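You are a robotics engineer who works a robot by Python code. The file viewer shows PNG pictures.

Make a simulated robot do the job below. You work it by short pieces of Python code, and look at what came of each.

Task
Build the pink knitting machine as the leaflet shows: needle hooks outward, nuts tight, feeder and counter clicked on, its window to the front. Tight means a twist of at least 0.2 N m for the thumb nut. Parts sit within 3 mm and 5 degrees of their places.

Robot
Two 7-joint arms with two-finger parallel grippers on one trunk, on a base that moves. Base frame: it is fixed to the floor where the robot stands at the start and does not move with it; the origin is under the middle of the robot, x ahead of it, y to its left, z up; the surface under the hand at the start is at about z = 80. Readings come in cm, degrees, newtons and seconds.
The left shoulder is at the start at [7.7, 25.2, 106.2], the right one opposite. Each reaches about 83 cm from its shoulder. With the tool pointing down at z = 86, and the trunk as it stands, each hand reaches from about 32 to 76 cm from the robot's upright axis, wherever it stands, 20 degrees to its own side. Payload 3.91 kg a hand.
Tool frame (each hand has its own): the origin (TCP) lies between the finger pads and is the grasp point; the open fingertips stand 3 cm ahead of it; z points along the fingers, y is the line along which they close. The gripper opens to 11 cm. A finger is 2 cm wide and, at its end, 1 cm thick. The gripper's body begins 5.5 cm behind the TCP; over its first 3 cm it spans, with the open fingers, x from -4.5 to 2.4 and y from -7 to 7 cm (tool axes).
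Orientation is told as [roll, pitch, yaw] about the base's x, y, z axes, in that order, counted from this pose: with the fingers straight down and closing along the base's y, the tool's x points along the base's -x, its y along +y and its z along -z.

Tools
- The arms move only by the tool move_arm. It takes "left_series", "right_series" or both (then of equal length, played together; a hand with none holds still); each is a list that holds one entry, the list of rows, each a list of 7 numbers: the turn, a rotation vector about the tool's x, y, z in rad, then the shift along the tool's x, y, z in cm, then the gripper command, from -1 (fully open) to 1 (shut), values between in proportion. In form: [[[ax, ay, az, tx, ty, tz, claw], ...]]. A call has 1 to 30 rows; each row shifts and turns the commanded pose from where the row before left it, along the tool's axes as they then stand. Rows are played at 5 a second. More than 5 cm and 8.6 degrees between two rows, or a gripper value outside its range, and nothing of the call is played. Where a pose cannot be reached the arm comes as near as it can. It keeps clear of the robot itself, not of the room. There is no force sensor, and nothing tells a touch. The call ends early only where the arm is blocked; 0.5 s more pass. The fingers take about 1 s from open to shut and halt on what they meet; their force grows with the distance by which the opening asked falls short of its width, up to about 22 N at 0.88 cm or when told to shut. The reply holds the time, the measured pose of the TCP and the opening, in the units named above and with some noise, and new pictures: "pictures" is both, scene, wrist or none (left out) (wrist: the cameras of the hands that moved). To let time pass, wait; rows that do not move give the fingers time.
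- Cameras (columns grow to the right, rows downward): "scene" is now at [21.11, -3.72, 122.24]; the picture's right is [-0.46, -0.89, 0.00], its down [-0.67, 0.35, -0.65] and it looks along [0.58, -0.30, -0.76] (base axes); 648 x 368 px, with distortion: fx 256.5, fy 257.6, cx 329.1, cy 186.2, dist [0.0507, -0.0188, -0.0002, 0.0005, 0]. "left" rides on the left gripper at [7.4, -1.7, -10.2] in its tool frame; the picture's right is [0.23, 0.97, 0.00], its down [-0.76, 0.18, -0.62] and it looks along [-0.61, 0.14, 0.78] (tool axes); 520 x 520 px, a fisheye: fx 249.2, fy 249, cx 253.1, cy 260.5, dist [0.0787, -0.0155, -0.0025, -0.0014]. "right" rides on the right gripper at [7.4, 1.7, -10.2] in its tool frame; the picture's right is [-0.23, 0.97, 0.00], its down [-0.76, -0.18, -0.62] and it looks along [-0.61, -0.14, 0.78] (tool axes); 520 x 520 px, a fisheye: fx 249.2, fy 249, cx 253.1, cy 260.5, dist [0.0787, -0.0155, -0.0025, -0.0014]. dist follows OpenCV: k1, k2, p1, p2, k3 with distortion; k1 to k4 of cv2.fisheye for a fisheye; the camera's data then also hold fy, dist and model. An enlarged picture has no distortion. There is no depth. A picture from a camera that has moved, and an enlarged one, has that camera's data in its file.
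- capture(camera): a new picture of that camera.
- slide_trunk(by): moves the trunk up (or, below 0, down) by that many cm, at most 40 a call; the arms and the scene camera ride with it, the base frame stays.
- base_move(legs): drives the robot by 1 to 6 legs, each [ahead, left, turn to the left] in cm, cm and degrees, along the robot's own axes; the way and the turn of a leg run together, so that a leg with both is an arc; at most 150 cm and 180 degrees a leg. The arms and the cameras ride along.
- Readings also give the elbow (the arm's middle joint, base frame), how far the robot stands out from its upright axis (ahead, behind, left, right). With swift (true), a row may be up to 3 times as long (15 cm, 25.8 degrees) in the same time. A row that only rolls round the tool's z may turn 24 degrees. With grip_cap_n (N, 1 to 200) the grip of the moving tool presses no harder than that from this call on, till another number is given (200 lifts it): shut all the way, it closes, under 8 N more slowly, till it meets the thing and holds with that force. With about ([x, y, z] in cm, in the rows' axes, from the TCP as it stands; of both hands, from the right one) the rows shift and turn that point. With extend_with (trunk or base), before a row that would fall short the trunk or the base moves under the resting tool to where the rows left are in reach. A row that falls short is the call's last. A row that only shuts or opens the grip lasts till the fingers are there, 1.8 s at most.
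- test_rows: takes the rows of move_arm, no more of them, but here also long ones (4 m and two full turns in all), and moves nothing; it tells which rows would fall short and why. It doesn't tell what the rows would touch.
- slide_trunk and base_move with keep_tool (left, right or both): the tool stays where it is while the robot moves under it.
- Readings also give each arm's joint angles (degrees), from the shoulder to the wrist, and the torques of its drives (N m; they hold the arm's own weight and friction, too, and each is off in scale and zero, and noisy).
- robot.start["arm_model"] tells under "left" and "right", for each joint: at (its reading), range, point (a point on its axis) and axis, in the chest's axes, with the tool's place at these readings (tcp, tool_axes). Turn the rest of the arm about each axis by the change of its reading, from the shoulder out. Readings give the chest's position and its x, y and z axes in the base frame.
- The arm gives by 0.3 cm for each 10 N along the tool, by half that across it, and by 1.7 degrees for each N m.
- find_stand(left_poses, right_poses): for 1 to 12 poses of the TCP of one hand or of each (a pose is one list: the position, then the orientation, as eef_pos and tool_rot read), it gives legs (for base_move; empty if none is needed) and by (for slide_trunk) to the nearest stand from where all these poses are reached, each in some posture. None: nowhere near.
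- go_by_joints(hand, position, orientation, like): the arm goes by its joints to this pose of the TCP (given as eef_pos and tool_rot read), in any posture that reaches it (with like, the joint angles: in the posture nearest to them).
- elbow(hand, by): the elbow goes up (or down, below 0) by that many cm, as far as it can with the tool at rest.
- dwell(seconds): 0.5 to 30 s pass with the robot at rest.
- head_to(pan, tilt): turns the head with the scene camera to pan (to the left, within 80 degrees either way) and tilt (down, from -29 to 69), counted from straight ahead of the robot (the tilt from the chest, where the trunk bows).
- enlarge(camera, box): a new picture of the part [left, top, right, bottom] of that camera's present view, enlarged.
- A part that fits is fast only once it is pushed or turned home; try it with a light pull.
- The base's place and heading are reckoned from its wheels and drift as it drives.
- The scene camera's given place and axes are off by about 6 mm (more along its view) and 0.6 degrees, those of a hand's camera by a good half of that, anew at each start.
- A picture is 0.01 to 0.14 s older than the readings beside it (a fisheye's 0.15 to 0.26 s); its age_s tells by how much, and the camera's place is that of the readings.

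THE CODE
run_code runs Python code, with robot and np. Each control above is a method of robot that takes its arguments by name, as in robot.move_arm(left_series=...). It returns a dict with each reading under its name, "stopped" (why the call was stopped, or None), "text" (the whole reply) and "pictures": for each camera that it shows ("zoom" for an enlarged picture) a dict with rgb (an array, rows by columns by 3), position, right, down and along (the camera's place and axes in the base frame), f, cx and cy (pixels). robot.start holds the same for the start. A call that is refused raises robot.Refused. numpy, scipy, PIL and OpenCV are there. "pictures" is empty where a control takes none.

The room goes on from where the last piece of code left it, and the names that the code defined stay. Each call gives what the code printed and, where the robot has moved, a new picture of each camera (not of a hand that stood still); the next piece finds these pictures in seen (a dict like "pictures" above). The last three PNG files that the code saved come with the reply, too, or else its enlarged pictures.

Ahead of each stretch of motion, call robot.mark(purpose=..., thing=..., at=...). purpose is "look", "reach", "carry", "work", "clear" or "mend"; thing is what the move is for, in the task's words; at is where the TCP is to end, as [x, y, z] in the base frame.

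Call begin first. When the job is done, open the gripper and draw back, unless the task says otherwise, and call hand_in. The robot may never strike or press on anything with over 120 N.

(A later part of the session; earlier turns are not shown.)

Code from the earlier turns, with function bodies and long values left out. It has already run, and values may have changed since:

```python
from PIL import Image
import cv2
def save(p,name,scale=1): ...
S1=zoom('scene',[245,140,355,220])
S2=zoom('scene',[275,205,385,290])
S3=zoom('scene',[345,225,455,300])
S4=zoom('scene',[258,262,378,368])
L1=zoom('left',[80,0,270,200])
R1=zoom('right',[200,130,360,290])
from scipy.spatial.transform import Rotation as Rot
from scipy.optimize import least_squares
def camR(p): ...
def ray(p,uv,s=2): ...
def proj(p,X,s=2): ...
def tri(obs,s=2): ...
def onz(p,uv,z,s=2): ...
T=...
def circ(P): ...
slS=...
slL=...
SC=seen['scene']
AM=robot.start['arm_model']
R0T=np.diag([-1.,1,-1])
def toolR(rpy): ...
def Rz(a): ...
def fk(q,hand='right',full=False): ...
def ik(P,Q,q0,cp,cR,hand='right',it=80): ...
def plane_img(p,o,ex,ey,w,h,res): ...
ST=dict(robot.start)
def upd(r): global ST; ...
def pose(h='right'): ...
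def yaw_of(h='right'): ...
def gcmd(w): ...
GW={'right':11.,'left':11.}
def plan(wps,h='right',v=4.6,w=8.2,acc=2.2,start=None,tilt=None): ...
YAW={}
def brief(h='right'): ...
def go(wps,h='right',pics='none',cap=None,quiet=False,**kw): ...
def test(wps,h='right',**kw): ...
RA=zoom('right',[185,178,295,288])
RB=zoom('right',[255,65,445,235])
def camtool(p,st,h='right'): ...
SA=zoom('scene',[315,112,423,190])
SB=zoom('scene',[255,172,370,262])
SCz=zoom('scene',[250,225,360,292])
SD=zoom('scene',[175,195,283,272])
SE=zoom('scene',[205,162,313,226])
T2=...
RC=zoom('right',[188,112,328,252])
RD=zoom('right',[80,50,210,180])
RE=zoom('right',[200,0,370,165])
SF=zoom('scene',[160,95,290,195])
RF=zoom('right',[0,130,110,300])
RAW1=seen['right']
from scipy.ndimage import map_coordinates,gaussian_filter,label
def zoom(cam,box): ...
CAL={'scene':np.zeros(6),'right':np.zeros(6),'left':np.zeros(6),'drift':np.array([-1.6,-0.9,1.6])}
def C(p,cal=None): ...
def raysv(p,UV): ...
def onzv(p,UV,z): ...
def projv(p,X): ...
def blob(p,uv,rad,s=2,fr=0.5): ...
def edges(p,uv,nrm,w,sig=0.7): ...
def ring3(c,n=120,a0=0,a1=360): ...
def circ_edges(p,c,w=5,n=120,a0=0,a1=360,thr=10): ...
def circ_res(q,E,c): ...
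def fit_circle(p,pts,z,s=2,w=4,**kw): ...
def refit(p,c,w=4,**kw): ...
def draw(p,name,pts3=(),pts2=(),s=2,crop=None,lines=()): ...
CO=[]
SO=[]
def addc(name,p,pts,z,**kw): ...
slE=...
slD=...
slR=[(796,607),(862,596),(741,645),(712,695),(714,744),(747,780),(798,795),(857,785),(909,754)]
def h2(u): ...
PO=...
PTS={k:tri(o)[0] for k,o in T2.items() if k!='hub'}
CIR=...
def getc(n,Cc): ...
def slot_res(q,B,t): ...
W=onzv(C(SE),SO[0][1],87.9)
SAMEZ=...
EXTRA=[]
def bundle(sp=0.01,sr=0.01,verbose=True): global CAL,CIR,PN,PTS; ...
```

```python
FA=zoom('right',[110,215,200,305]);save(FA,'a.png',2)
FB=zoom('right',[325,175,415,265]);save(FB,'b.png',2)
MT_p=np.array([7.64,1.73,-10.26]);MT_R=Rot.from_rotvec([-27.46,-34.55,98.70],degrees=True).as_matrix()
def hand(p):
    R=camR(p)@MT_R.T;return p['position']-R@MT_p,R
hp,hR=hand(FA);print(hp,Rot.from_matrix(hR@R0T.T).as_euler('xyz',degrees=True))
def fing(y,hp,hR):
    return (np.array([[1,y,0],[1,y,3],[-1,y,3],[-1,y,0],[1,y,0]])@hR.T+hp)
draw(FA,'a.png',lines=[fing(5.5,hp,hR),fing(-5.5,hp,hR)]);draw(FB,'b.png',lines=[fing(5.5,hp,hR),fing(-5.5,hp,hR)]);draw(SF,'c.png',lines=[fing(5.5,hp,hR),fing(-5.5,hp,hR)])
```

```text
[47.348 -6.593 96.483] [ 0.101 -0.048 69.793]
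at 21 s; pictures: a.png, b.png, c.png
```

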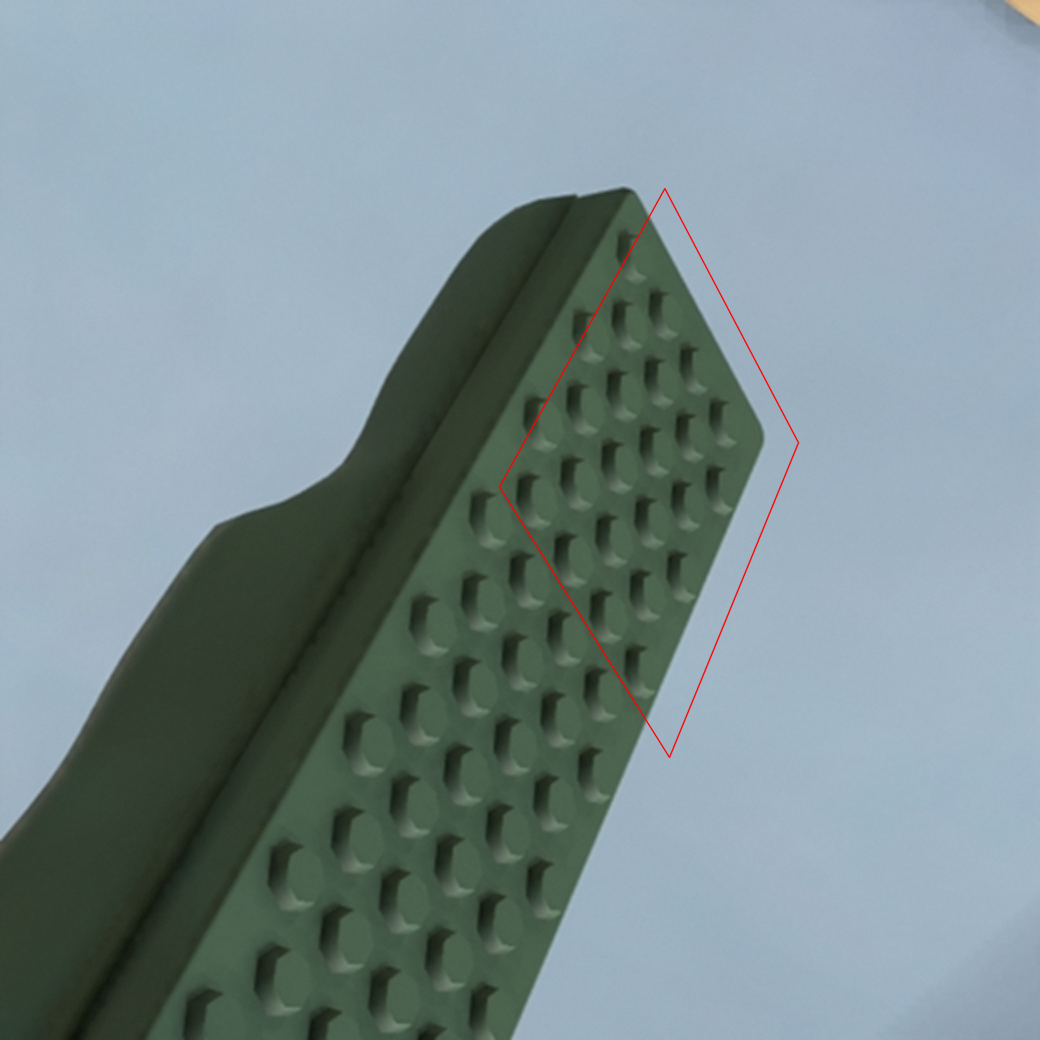

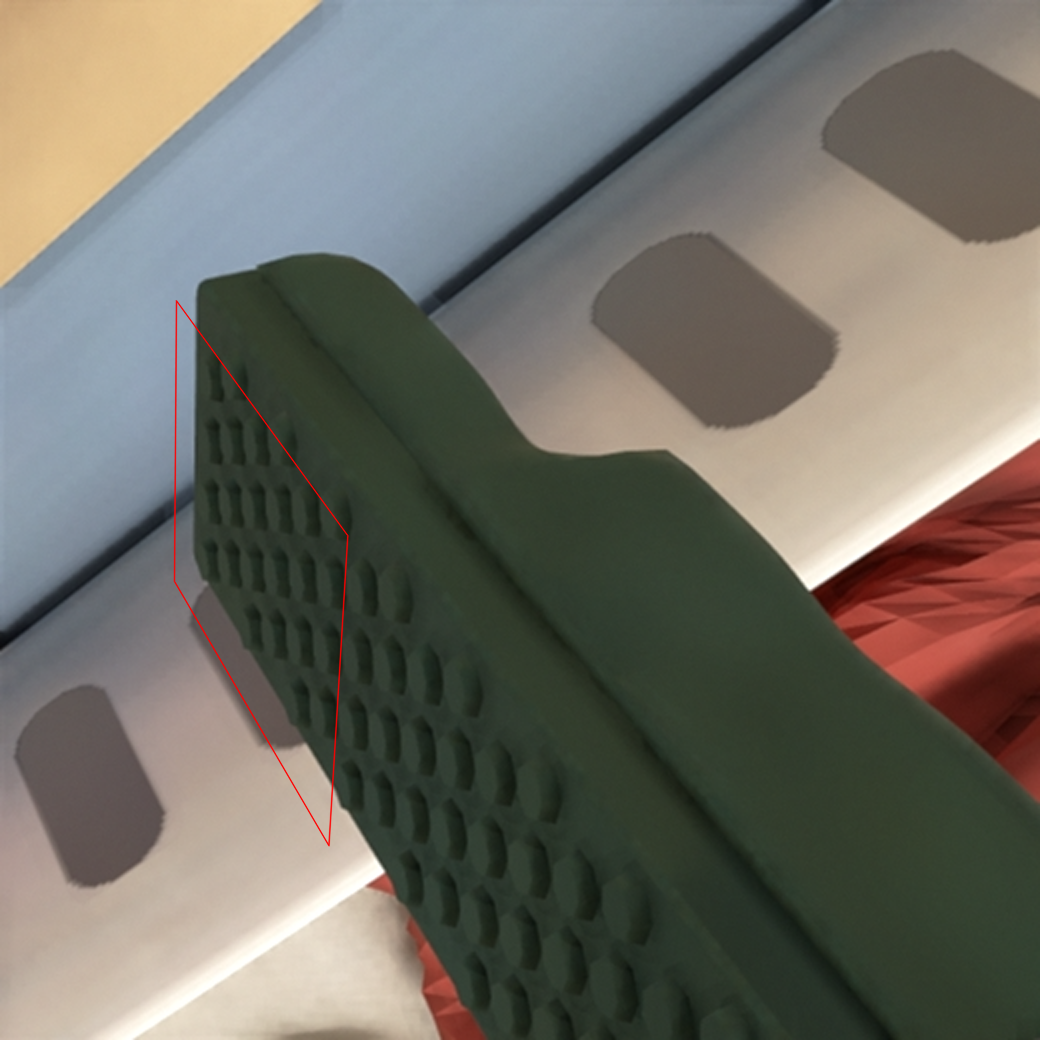

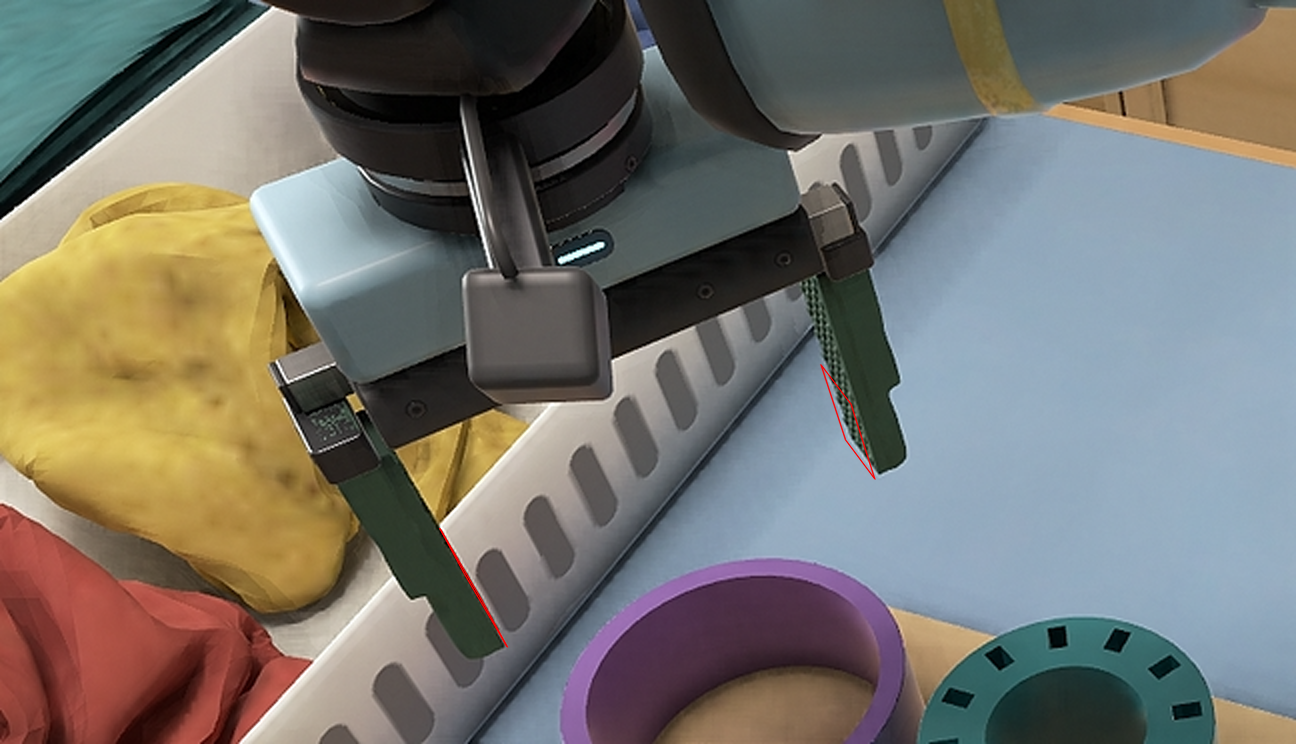

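```python
sc=dict(seen['scene']) if 'scene' in seen else robot.capture(camera='scene')['pictures']['scene']
for z in (88,90,92):
    print(z,onz(C(SF),(300,705),z),onz(C(SF),(900,120),z),onz(C(R1),(0,0),z)[:0],onz(RAW1,(470,175),z,1),onz(RAW1,(345,258),z,1))
LAST={}
def pose(h='right'):
    if h!='right': return np.array(ST[h+'_eef_pos'],float),toolR(ST[h+'_tool_rot'])
    return hand(robot.capture(camera='right')['pictures']['right'])
def rpy(R):return Rot.from_matrix(R@R0T.T).as_euler('xyz',degrees=True)
def brief(h='right'):
    p,R=pose(h);print('t',ST['time'],'pos',p,'rpy',rpy(R).round(2),'w',ST[h+'_grip_width'],'q',ST[h+'_joint angles'],'el',ST[h+'_elbow'],'tq',ST[h+'_joint torques'],'STOP '+str(ST['stopped']) if ST['stopped'] else '')
def go(wps,h='right',pics='none',cap=None,quiet=False,cont=False,**kw):
    if cont: kw['start']=(LAST['p'],LAST['R'])
    rows,k=plan(wps,h,**kw)
    n=int(np.ceil(len(rows)/30));m=int(np.ceil(len(rows)/n))
    for i in range(0,len(rows),m):
        a={h+'_series':[rows[i:i+m]],'pictures':pics}
        if cap: a['grip_cap_n']=cap
        r=upd(robot.move_arm(**a))
        if r['stopped']: print(r['text']);break
    YAW[h]=k[5];GW[h]=k[6];LAST['p']=k[:3].copy();LAST['R']=toolR(k[3:6])
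    if not quiet: brief(h)
    return r
def grip(w,cap=None,n=1,quiet=False):
    a=dict(right_series=[[[0,0,0,0,0,0,gcmd(w)]]*n],pictures='none')
    if cap:a['grip_cap_n']=cap
    r=upd(robot.move_arm(**a));GW['right']=w
    if not quiet:brief()
def u2(a):return np.array([np.cos(np.radians(a)),np.sin(np.radians(a)),0.])
G=np.r_[CIR['pur'][:2],86.3]+4.945*u2(160);print(G)
wp=[dict(p=G+[0,0,7],g=2.6,b=2,yaw=70),dict(p=G,v=2.5)]
test(wp)
```

```text
88 [38.608  3.063 88.   ] [70.363  8.596 88.   ] [] [28.725  1.958 88.   ] [43.511  4.1   88.   ]
90 [38.163  0.973 90.   ] [68.545  6.267 90.   ] [] [30.259  0.342 90.   ] [43.467  2.256 90.   ]
92 [37.717 -1.117 92.   ] [66.728  3.938 92.   ] [] [31.793 -1.273 92.   ] [43.423  0.411 92.   ]
[42.773 -3.761 86.3  ]
6 every row is in reach
at 21 s; pictures: scene
```

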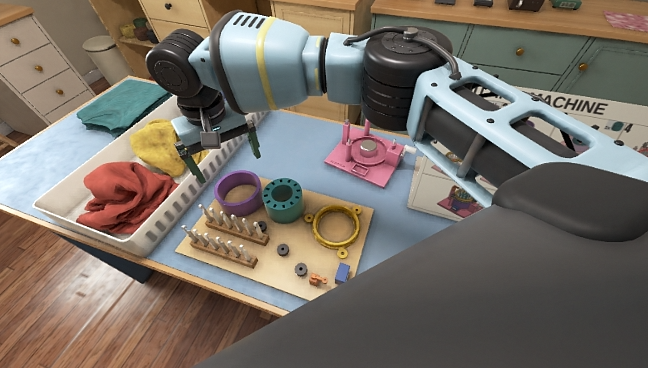

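```python
wp=[dict(p=G+[0,0,7],g=2.6,b=2,yaw=70,v=2.5),dict(p=G,v=2.2)]
robot.mark(purpose='reach',thing='purple ring',at=list(G))
r=go(wp)
a=zoom('right',[130,130,330,330]);save(a,'a.png',1.6)
```

```text
t 22.4 pos [42.862 -3.653 86.328] rpy [ 0.14  0.13 70.31] w 2.65 q [102.4, -7.6, -96.3, 40.8, 87.0, -79.1, 40.6] el [50.65, -33.02, 111.23] tq [18.75, -1.61, 4.94, 0.44, -0.06, 0.04, 0.05]
at 22 s; pictures: scene, right, a.png
```

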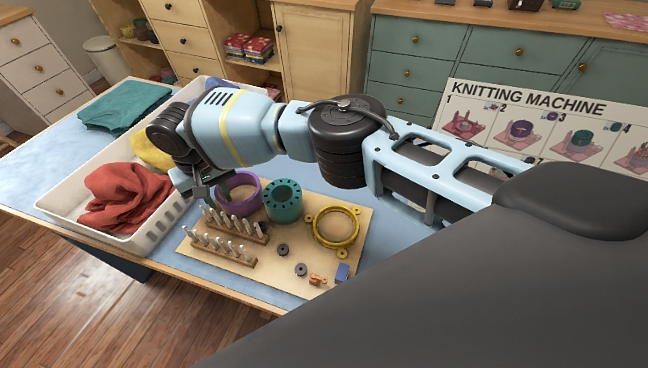

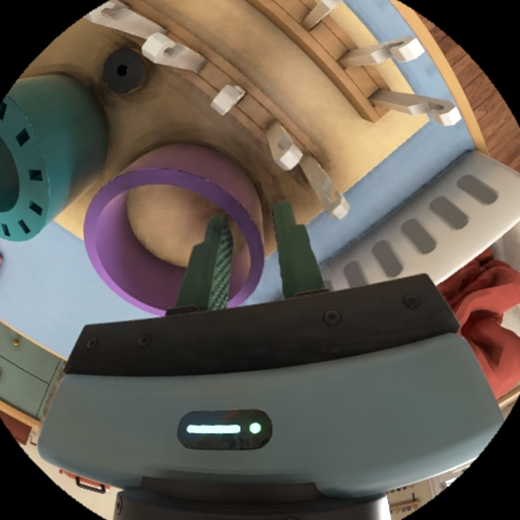

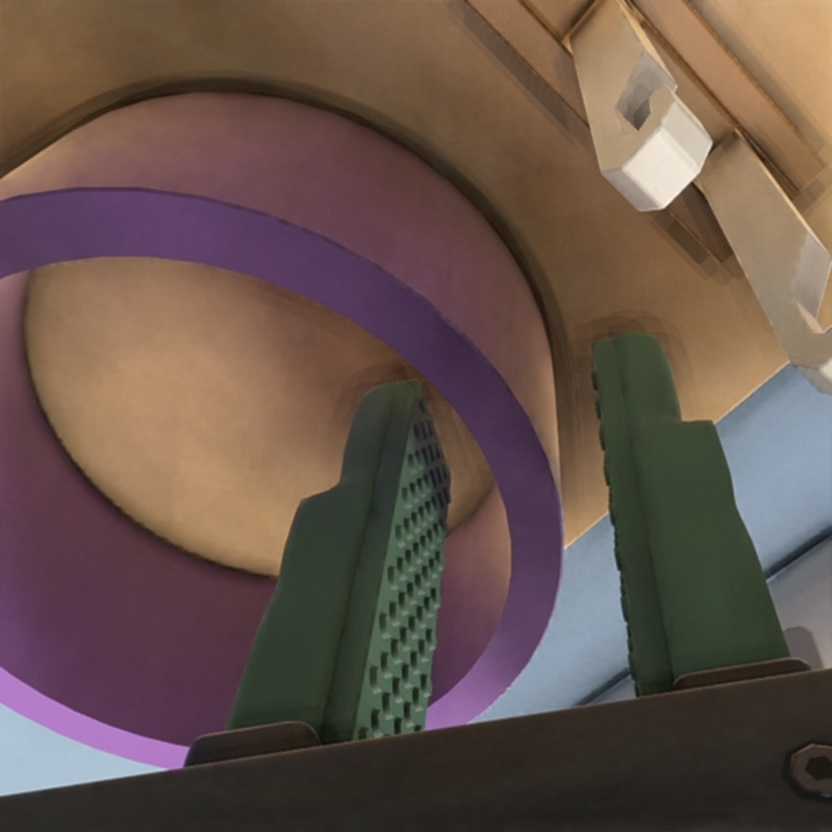

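```python
RG=a
RH=zoom('right',[60,130,280,330])
addc('pur_o',RH,(projv(C(RH),ring3(getc('pur_o',CIR),8))+.5)*2-.5,85.8)
addc('pur_i',RH,(projv(C(RH),ring3(getc('pur_i',CIR),8))+.5)*2-.5,85.8)
RI=zoom('right',[90,0,300,170]);save(RI,'c.png',2)
sc=dict(seen['scene'],cam='scene',ep=1);SC['cam']='scene';SC['ep']=0
LZ=zoom('scene',[400,60,560,220]);save(LZ,'b.png',2)
LEAF=tri([(C(sc),(449.5,77.5)),(C(SC),(323.5,84))],1);print('leaf top-left',LEAF, 'bottom',onz(C(sc),(406,207),80.5,1))
cR=np.array(ST['chest axes']).T;cp=np.array(ST['chest position'])
P,Q,pts,axs=fk(ST['right_joint angles'],'right',True);pts=pts@cR.T+cp;axs=axs@cR.T
print(pts,axs)
im=cv2.resize(sc['rgb'],None,fx=3,fy=3,interpolation=cv2.INTER_CUBIC).copy();q=C(sc)
E,Wr=pts[3],pts[5];d=(Wr-E)/np.linalg.norm(Wr-E)
for t in np.arange(0,34,3):
    X=E+d*t;n_=np.cross(d,X-q['position']);n_/=np.linalg.norm(n_)
    for rr in (-7,-6,-5,-4,0,4,5,6,7):
        u=proj(q,X+n_*rr,3)[0];cv2.circle(im,(int(u[0]),int(u[1])),2,(255,0,0) if abs(rr)!=5 else (0,255,0),-1)
Image.fromarray(im[150:720,380:1400]).save('a.png')
```

```text
pur_o [47.356 -5.421 85.8    5.385] 96
pur_i [47.384 -5.401 85.8    4.606] 92
leaf top-left (array([ 84.123, -37.149, 106.214]), array([0.05, 0.05])) bottom [ 68.847 -40.85   80.5  ]
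[[ 35.954 -61.26  117.537]
 [ 42.114 -64.584 117.537]
 [ 45.573 -55.395 115.76 ]
 [ 50.839 -32.929 111.354]
 [ 50.204 -22.872 109.328]
 [ 42.885  -3.709 105.366]
 [ 42.881  -3.714  99.865]] [[ 0.88  -0.475  0.   ]
 [-0.085 -0.158 -0.984]
 [ 0.347  0.921 -0.178]
 [-0.018  0.196  0.98 ]
 [-0.35   0.917 -0.19 ]
 [ 0.934  0.357 -0.001]
 [-0.001 -0.001 -1.   ]]
at 22 s; pictures: c.png, b.png, a.png
```

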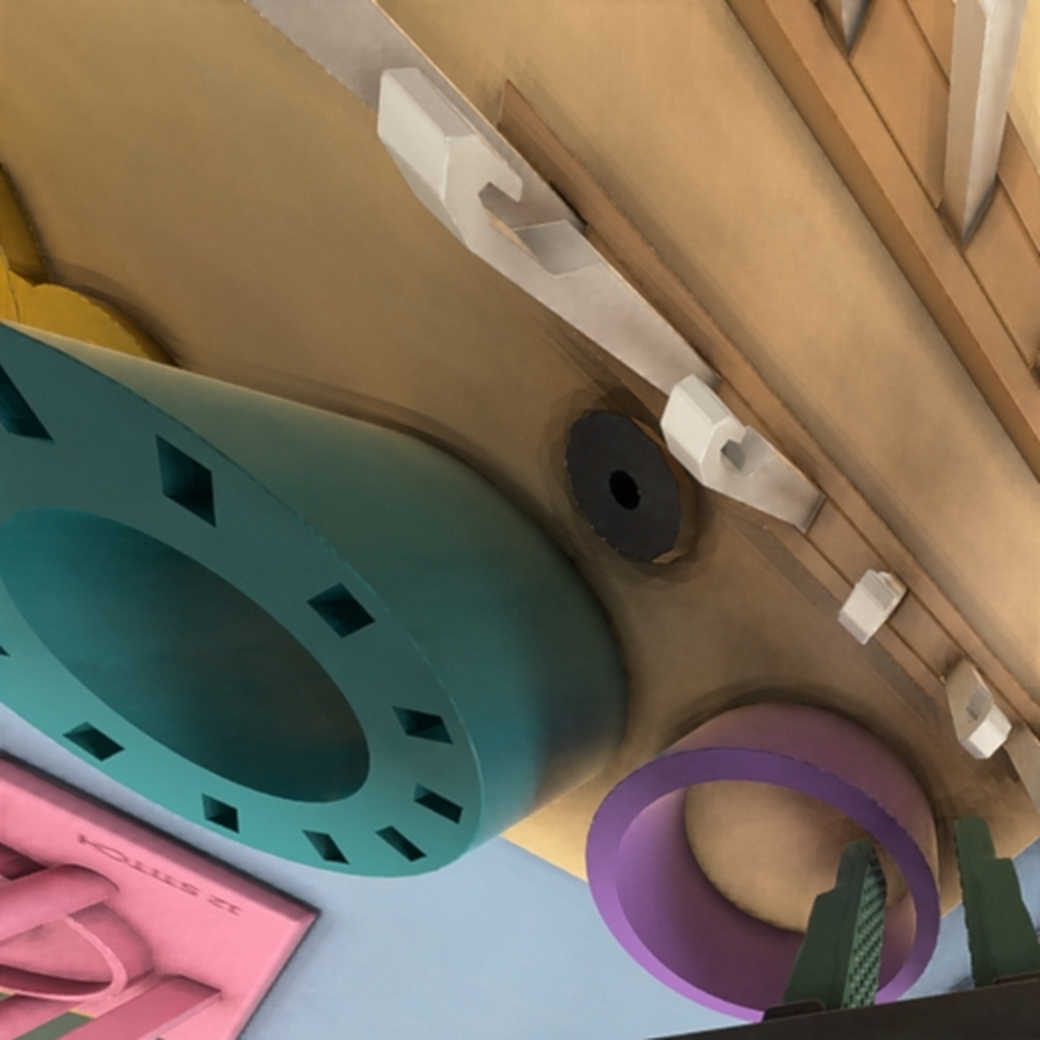

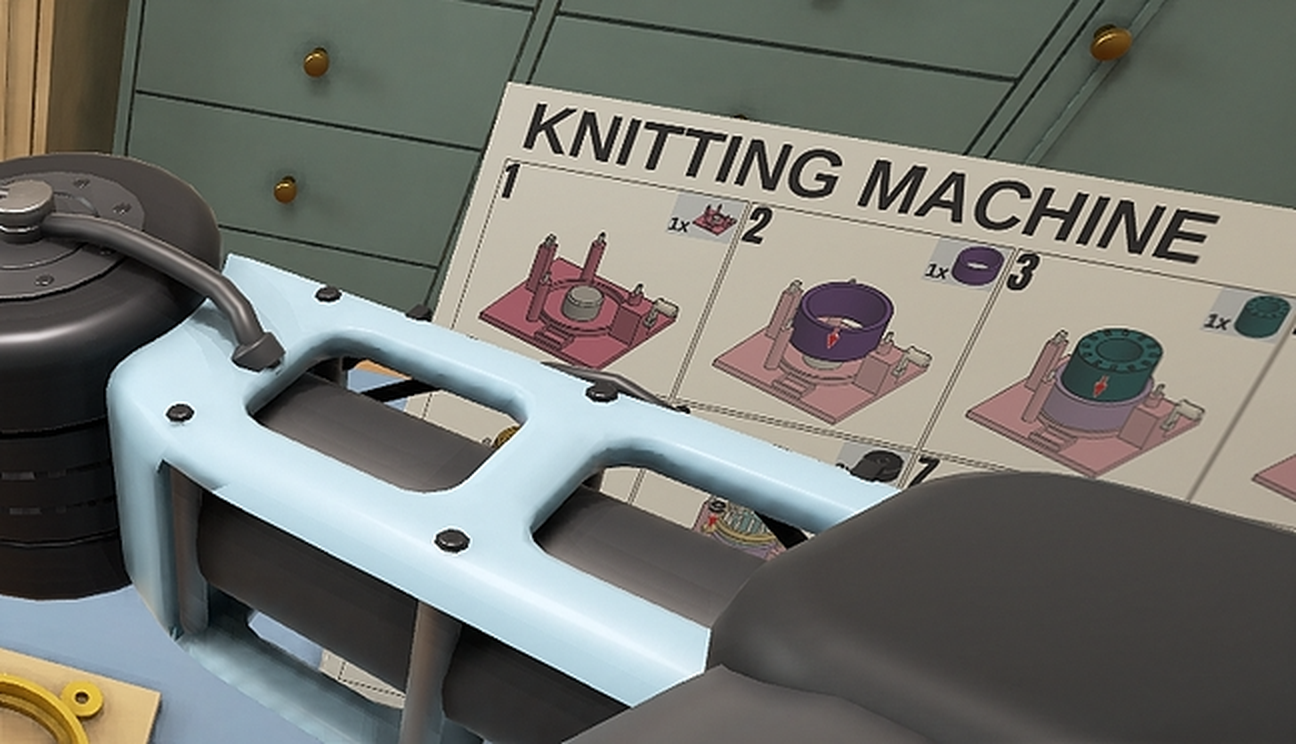

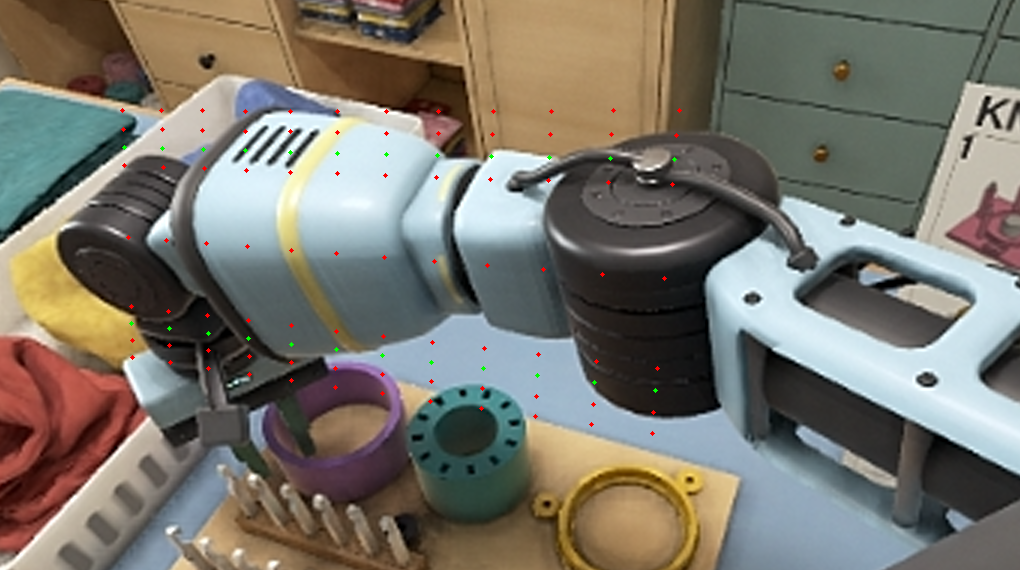

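```python
LB=np.array([68.85,-40.85,80.5]);LT=np.array([84.12,-37.15,106.2]);Ln=np.array([np.sin(np.radians(15)),-np.cos(np.radians(15)),0])
LP=(LB+np.linspace(0,1,50)[:,None,None]*(LT-LB)+np.linspace(0,40,60)[None,:,None]*Ln).reshape(-1,3)
def chest():return np.array(ST['chest position']),np.array(ST['chest axes']).T
def boxd(X,lo,hi):return np.linalg.norm(np.maximum(np.maximum(np.array(lo)-X,X-np.array(hi)),0),axis=1).min()
def clear_hand(P,Q,w=3):
    X=(LP-P)@Q
    return dict(body=boxd(X,[-4.5,-6.2,-12.5],[2.6,6.2,-5.5]),carr=boxd(X,[-2,-w/2-1.8,-8],[2.4,w/2+1.8,-3.5]),cam=np.linalg.norm(X-[8.6,1.9,-11.4],axis=1).min()-2.6)
def clear_arm(q):
    cp,cR=chest();P,Q,pts,axs=fk(q,'right',True);pts=pts@cR.T+cp;E,W=pts[3],pts[5];d=(W-E)/np.linalg.norm(W-E)
    X=LP-E;t=X@d;rho=np.linalg.norm(X-t[:,None]*d,axis=1)
    ts=np.linspace(-5,35,81);rs=np.interp(ts,[-5,0,5,12,15,25,26,31,35],[5,7.5,5.5,5,7.3,7.5,5.5,5.8,4])
    return float(np.hypot(t[:,None]-ts,np.maximum(rho[:,None]-rs,0)).min())
def ik_el(P,Q,q0,zel):
    cp,cR=chest();rg=np.array(AM['right']['range'])
    def f(q):
        p,R,pts,_=fk(q,'right',True);return np.r_[cR@p+cp-P,Rot.from_matrix(cR@R@Q.T).as_rotvec()*30,((cR@pts[3]+cp)[2]-zel)*.1]
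    rg[6]=[-400,400];s=least_squares(f,np.clip(q0,rg[:,0]+.1,rg[:,1]-.1),bounds=(rg[:,0],rg[:,1]));return s.x,np.abs(s.fun[:6]).max(),cR@fk(s.x,'right',True)[2][3]+cp
for nm,P,yw in [('pur',[74.6,-24,86.9],90),('needleR',[79.7,-27.4,93],-85),('needleFar',[83.2,-23.5,93],0),('st3',[80,-30.4,91.5],0),('st2',[85.2,-19.9,91.5],0),('rackA',[33.3,-6.5,91],15),('rackB',[36.7,-19,91],15),('here',G,70)]:
    for zel in (111,117,123,129):
        q,er,el=ik_el(np.array(P,float),toolR([0,0,yw]),[110,40,-90,70,90,-90,60],zel);print(nm,zel,q.round(),round(er,2),el.round(),'clear',round(clear_arm(q),1))
```

```text
pur 111 [ 97.  48. -85.  79.  81. -81.   3.] 0.0 [ 73. -54. 111.] clear 2.3
pur 117 [ 114.   46. -113.   79.   96.  -68.    3.] 0.0 [ 73. -53. 117.] clear 3.5
pur 123 [ 129.   37. -141.   79.  115.  -54.   -1.] 0.0 [ 71. -50. 123.] clear 5.3
pur 129 [ 131.   35. -147.   79.  120.  -51.   -3.] 0.03 [ 71. -49. 124.] clear 5.8
needleR 111 [ 93.  53. -68.  79.  77. -93. 170.] 0.0 [ 74. -58. 111.] clear 0.8
needleR 117 [ 113.   54. -100.   79.   92.  -80.  171.] 0.0 [ 75. -57. 117.] clear 1.9
needleR 123 [ 131.   49. -130.   79.  108.  -67.  169.] 0.0 [ 74. -56. 123.] clear 3.1
needleR 129 [ 139.   43. -147.   79.  120.  -59.  165.] 0.01 [ 72. -54. 127.] clear 4.1
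needleFar 111 [ 96.  44. -67.  60.  74. -93.  75.] 0.0 [ 73. -52. 111.] clear 0.4
needleFar 117 [ 113.   45. -102.   60.   96.  -80.   76.] 0.0 [ 73. -52. 117.] clear 2.1
needleFar 123 [ 129.   38. -137.   60.  122.  -66.   71.] 0.0 [ 72. -50. 123.] clear 4.2
needleFar 129 [ 132.   35. -147.   60.  130.  -62.   69.] 0.02 [ 71. -49. 125.] clear 4.8
st3 111 [ 91.  58. -69.  84.  78. -90.  85.] 0.0 [ 75. -61. 111.] clear 0.0
st3 117 [ 113.   59. -103.   84.   91.  -78.   87.] 0.0 [ 75. -60. 117.] clear 0.4
st3 123 [ 133.   53. -134.   84.  106.  -64.   84.] 0.0 [ 74. -58. 123.] clear 1.9
st3 129 [ 140.   48. -147.   84.  115.  -58.   82.] 0.01 [ 73. -56. 126.] clear 3.0
st2 111 [ 97.  32. -62.  38.  67. -91.  64.] 0.0 [ 69. -46. 111.] clear 1.8
st2 117 [ 114.   32. -116.   38.  111.  -76.   65.] 0.0 [ 70. -46. 117.] clear 3.5
st2 123 [ 122.   26. -147.   38.  140.  -68.   59.] 0.03 [ 68. -44. 120.] clear 5.1
st2 129 [ 122.   27. -147.   39.  139.  -67.   59.] 0.09 [ 68. -44. 120.] clear 5.1
rackA 111 [101. -10. -85.  57.  76. -90. 112.] 0.0 [ 50. -33. 111.] clear 25.7
rackA 117 [ 113.  -11. -107.   57.  100.  -76.  113.] 0.0 [ 49. -32. 117.] clear 29.3
rackA 123 [ 127.  -19. -134.   57.  133.  -61.  105.] 0.0 [ 45. -32. 123.] clear 35.1
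rackA 129 [ 131.  -23. -144.   57.  147.  -57.  100.] 0.06 [ 43. -32. 125.] clear 37.7
rackB 111 [101.  12. -90.  98.  79. -89. 133.] 0.0 [ 61. -38. 111.] clear 15.2
rackB 117 [ 113.   11. -103.   98.   88.  -77.  134.] 0.0 [ 61. -37. 117.] clear 18.6
rackB 123 [ 124.    7. -116.   98.   99.  -64.  133.] 0.0 [ 59. -36. 123.] clear 23.6
rackB 129 [ 136.   -1. -130.   98.  114.  -50.  128.] 0.0 [ 54. -36. 129.] clear 30.0
here 111 [102.  -8. -94.  41.  85. -80.  41.] 0.0 [ 51. -33. 111.] clear 24.5
here 117 [ 116.  -14. -136.   41.  130.  -64.   36.] 0.0 [ 48. -32. 117.] clear 29.4
here 123 [ 119.  -17. -147.   42.  144.  -60.   32.] 0.07 [ 47. -32. 118.] clear 31.2
here 129 [ 119.  -17. -147.   43.  144.  -60.   33.] 0.15 [ 47. -32. 119.] clear 31.2
at 22 s; pictures: none, as the robot has not moved
```

```python
import time
PO.append(('nut3',RI,blob(RI,(624,489),16),1.))
SO.append((RI,np.array([blob(RI,u,r_,fr=.6) for u,r_ in [((186,480),30),((341,610),22),((421,725),20),((438,802),18),((402,843),18),((325,846),18),((221,813),18),((94,741),20)]])))
grip(0)
p0,_=pose()
MC=CIR['hub'][:2].copy()
H=np.r_[MC,97.5]+4.945*u2(183)
robot.mark(purpose='carry',thing='purple ring',at=[H[0],H[1],86.9])
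wp=[dict(p=[p0[0]+.3,p0[1],98.5],b=4,v=3.5),dict(p=H,yaw=93)]
test(wp)
r=go(wp)
print(clear_arm(ST['right_joint angles']))
```

```text
t 23.2 pos [42.995 -3.52  86.324] rpy [ 0.15  0.09 70.37] w 0.71 q [102.4, -7.3, -96.3, 41.4, 87.0, -79.1, 40.8] el [51.23, -33.0, 111.42] tq [18.81, -2.6, 5.11, 0.3, 0.01, 0.01, 0.06] 
13 every row is in reach
t 26.3 pos [ 74.382 -24.557  97.657] rpy [-0.32  0.1  92.88] w 0.67 q [114.0, 51.0, -92.7, 85.0, 90.6, -88.1, 2.8] el [74.43, -55.69, 117.7] tq [16.4, -0.69, 7.96, -0.08, -0.07, -0.11, 0.07] 
7.3063099997055305
at 26 s; pictures: scene, right
```

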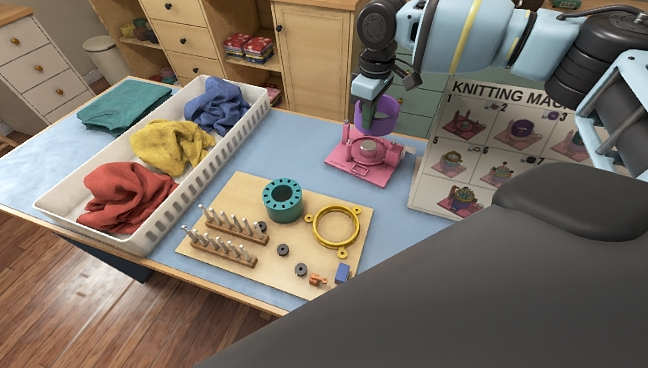

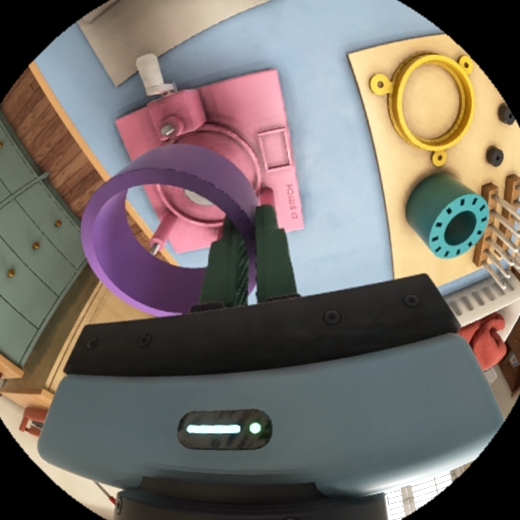

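```python
print(ST['text'])
RJ=zoom('right',[105,50,315,260]);save(RJ,'a.png',2)
RK=zoom('right',[70,130,280,330]);save(RK,'b.png',2)
RL=zoom('right',[350,40,520,270])
SG=zoom('scene',[315,85,423,190]);save(SG,'c.png',2)
print(SG['position'],SG['along'],hand(RJ)[0],hand(RL)[0])
```

```text
time: 26.3
left_eef_pos: [4.87, -17.03, 124.6]
left_tool_rot: [-0.2, 0.0, 81.2]
left_grip_width: 11.01
left_joint angles: [155.5, 66.0, -84.2, 122.8, -47.9, 115.3, -92.7]
left_joint torques: [9.27, -6.24, 5.04, -4.83, 0.0, 0.08, 0.05]
left_elbow: [-22.23, -16.39, 128.64]
right_eef_pos: [74.44, -24.66, 97.69]
right_tool_rot: [-0.1, 0.0, 92.8]
right_grip_width: 0.67
right_joint angles: [114.0, 51.0, -92.7, 85.0, 90.6, -88.1, 2.8]
right_joint torques: [16.4, -0.69, 7.96, -0.08, -0.07, -0.11, 0.07]
right_elbow: [74.43, -55.69, 117.7]
right joints allow a turn about the tool's z of: [170.0, -170.0]
trunk travel left (down, up): [-43.5, 8.0]
robot x, y, heading: [17.77, -57.53, 61.8]
stands out: [60.9, 28.0, 61.2, 56.0]
chest position: [19.12, -54.23, 118.17]
chest axes: [[0.4373, 0.8105, -0.3898], [-0.8801, 0.4748, 0.0], [0.185, 0.3431, 0.9209]]
head pan, tilt: [-28.0, 52.0]
[ 28.61 -44.53 133.88] [ 0.512  0.341 -0.788] [ 74.382 -24.557  97.657] [ 74.382 -24.557  97.657]
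at 26 s; pictures: a.png, b.png, c.png
```

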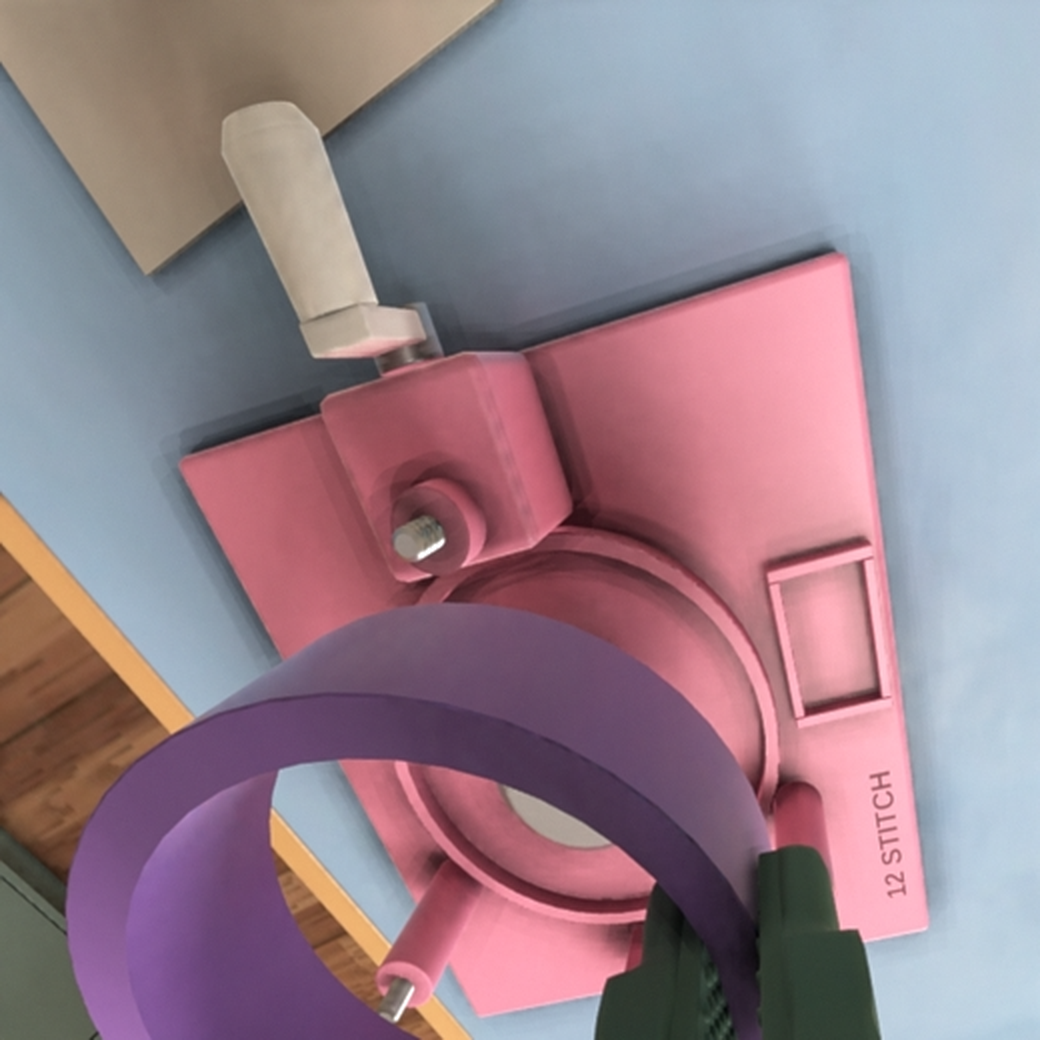

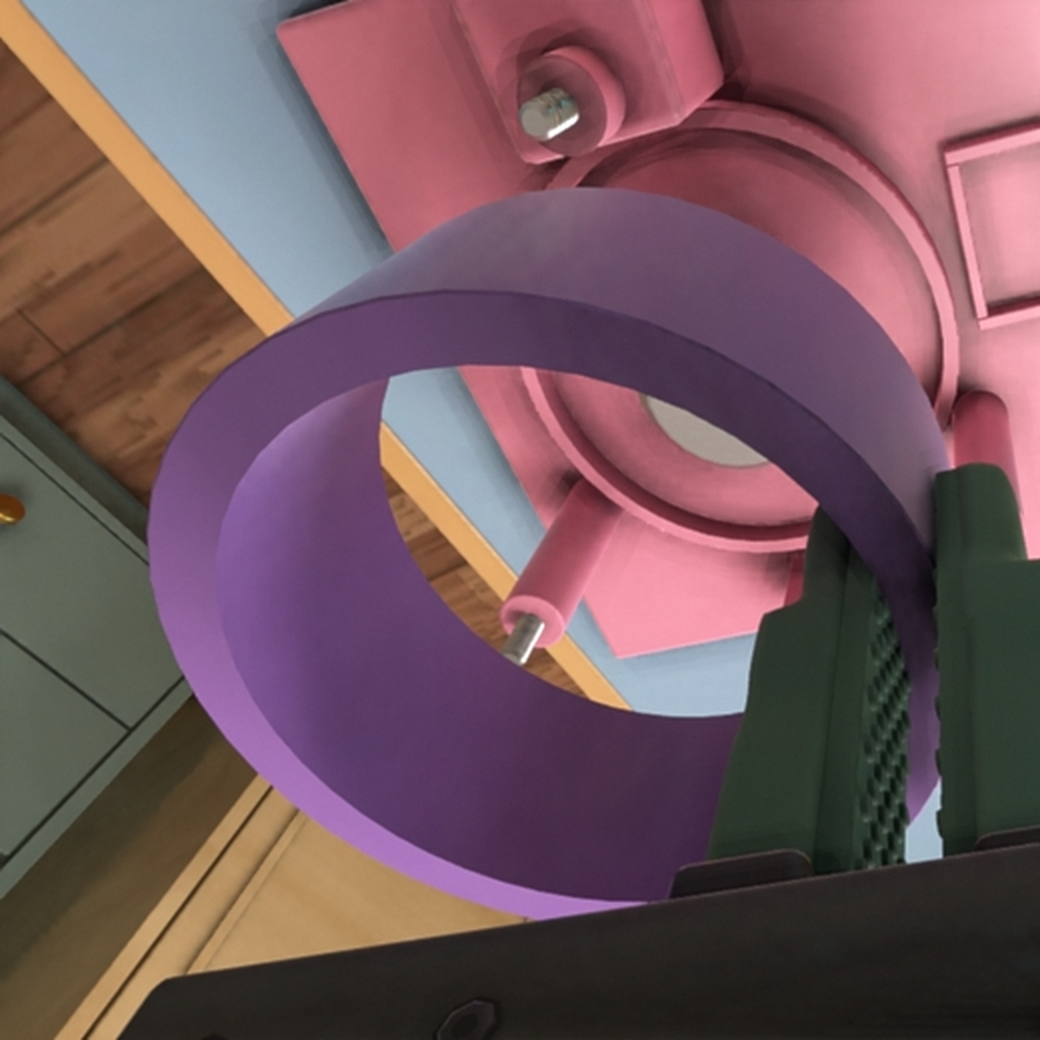

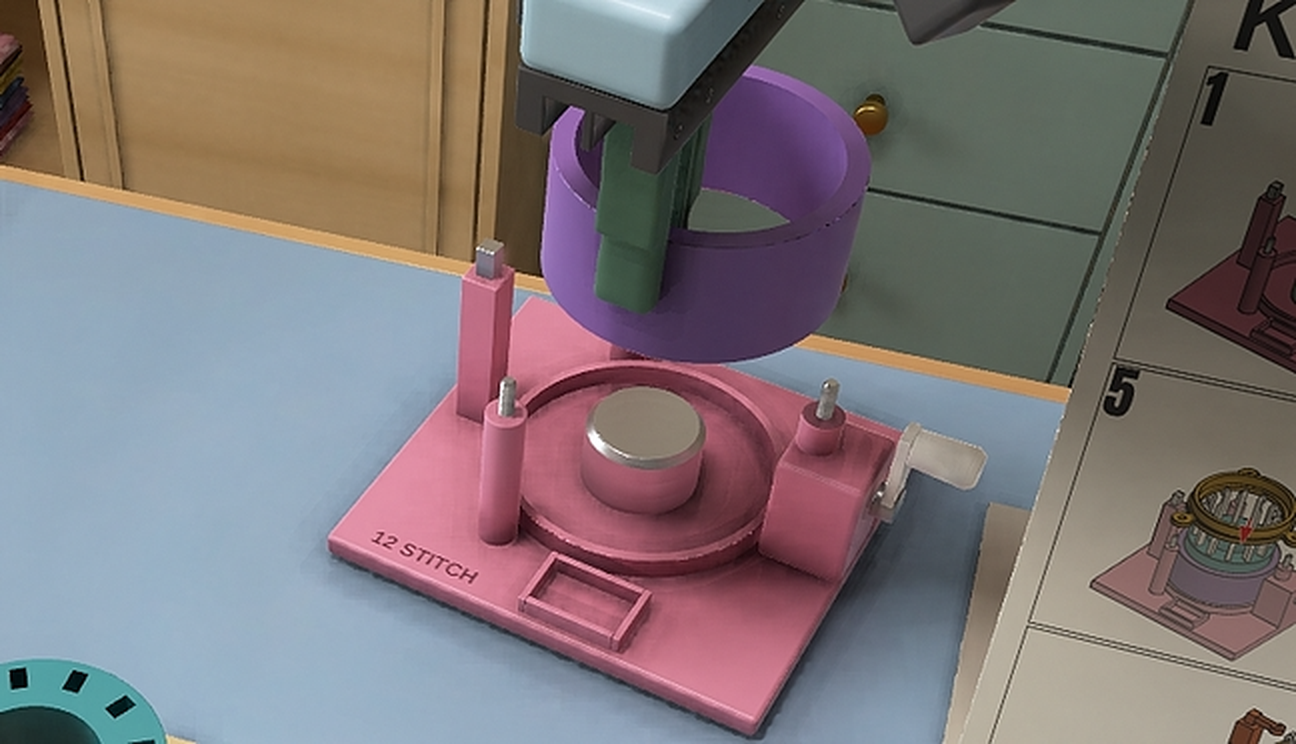

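```python
CIR['lip']=np.array([79.55,-23.69,82.25,5.9,5.5])
def addm(name,p,w=4,**kw):
    c,E=refit(p,getc(name,CIR),w,**kw);CO.append((name,p,E));print(name,c,len(E));return c,E
c=fit_circle(RA,[(497,403),(692,560),(500,716),(313,575),(640,440),(350,660)],82.25,w=2)[0];print(c)
c=fit_circle(RA,[(497,389),(706,560),(500,730),(301,575),(340,670)],82.25,w=2)[0];print(c)
c=fit_circle(SA,[(640,239),(640,490),(500,445),(780,300),(780,452),(520,272)],82.25,w=2)[0];print(c)
for p,nm in((RA,'a.png'),(SA,'b.png'),(RJ,'c.png')):
    draw(p,nm,lines=[ring3(getc('lip_i',CIR)),ring3(getc('lip_o',CIR)),ring3(getc('hub',CIR))]+[ring3(np.r_[PTS[k],.8]) for k in('pt1','pt2','pt3')],pts3=[PTS[k] for k in('st1','st2','st3','FL','FR','BL','peg')])
```

```text
[ 79.727 -23.556  82.25    5.45 ]
[ 79.702 -23.551  82.25    5.85 ]
[ 79.817 -23.589  82.25    5.462]
at 26 s; pictures: a.png, b.png, c.png
```

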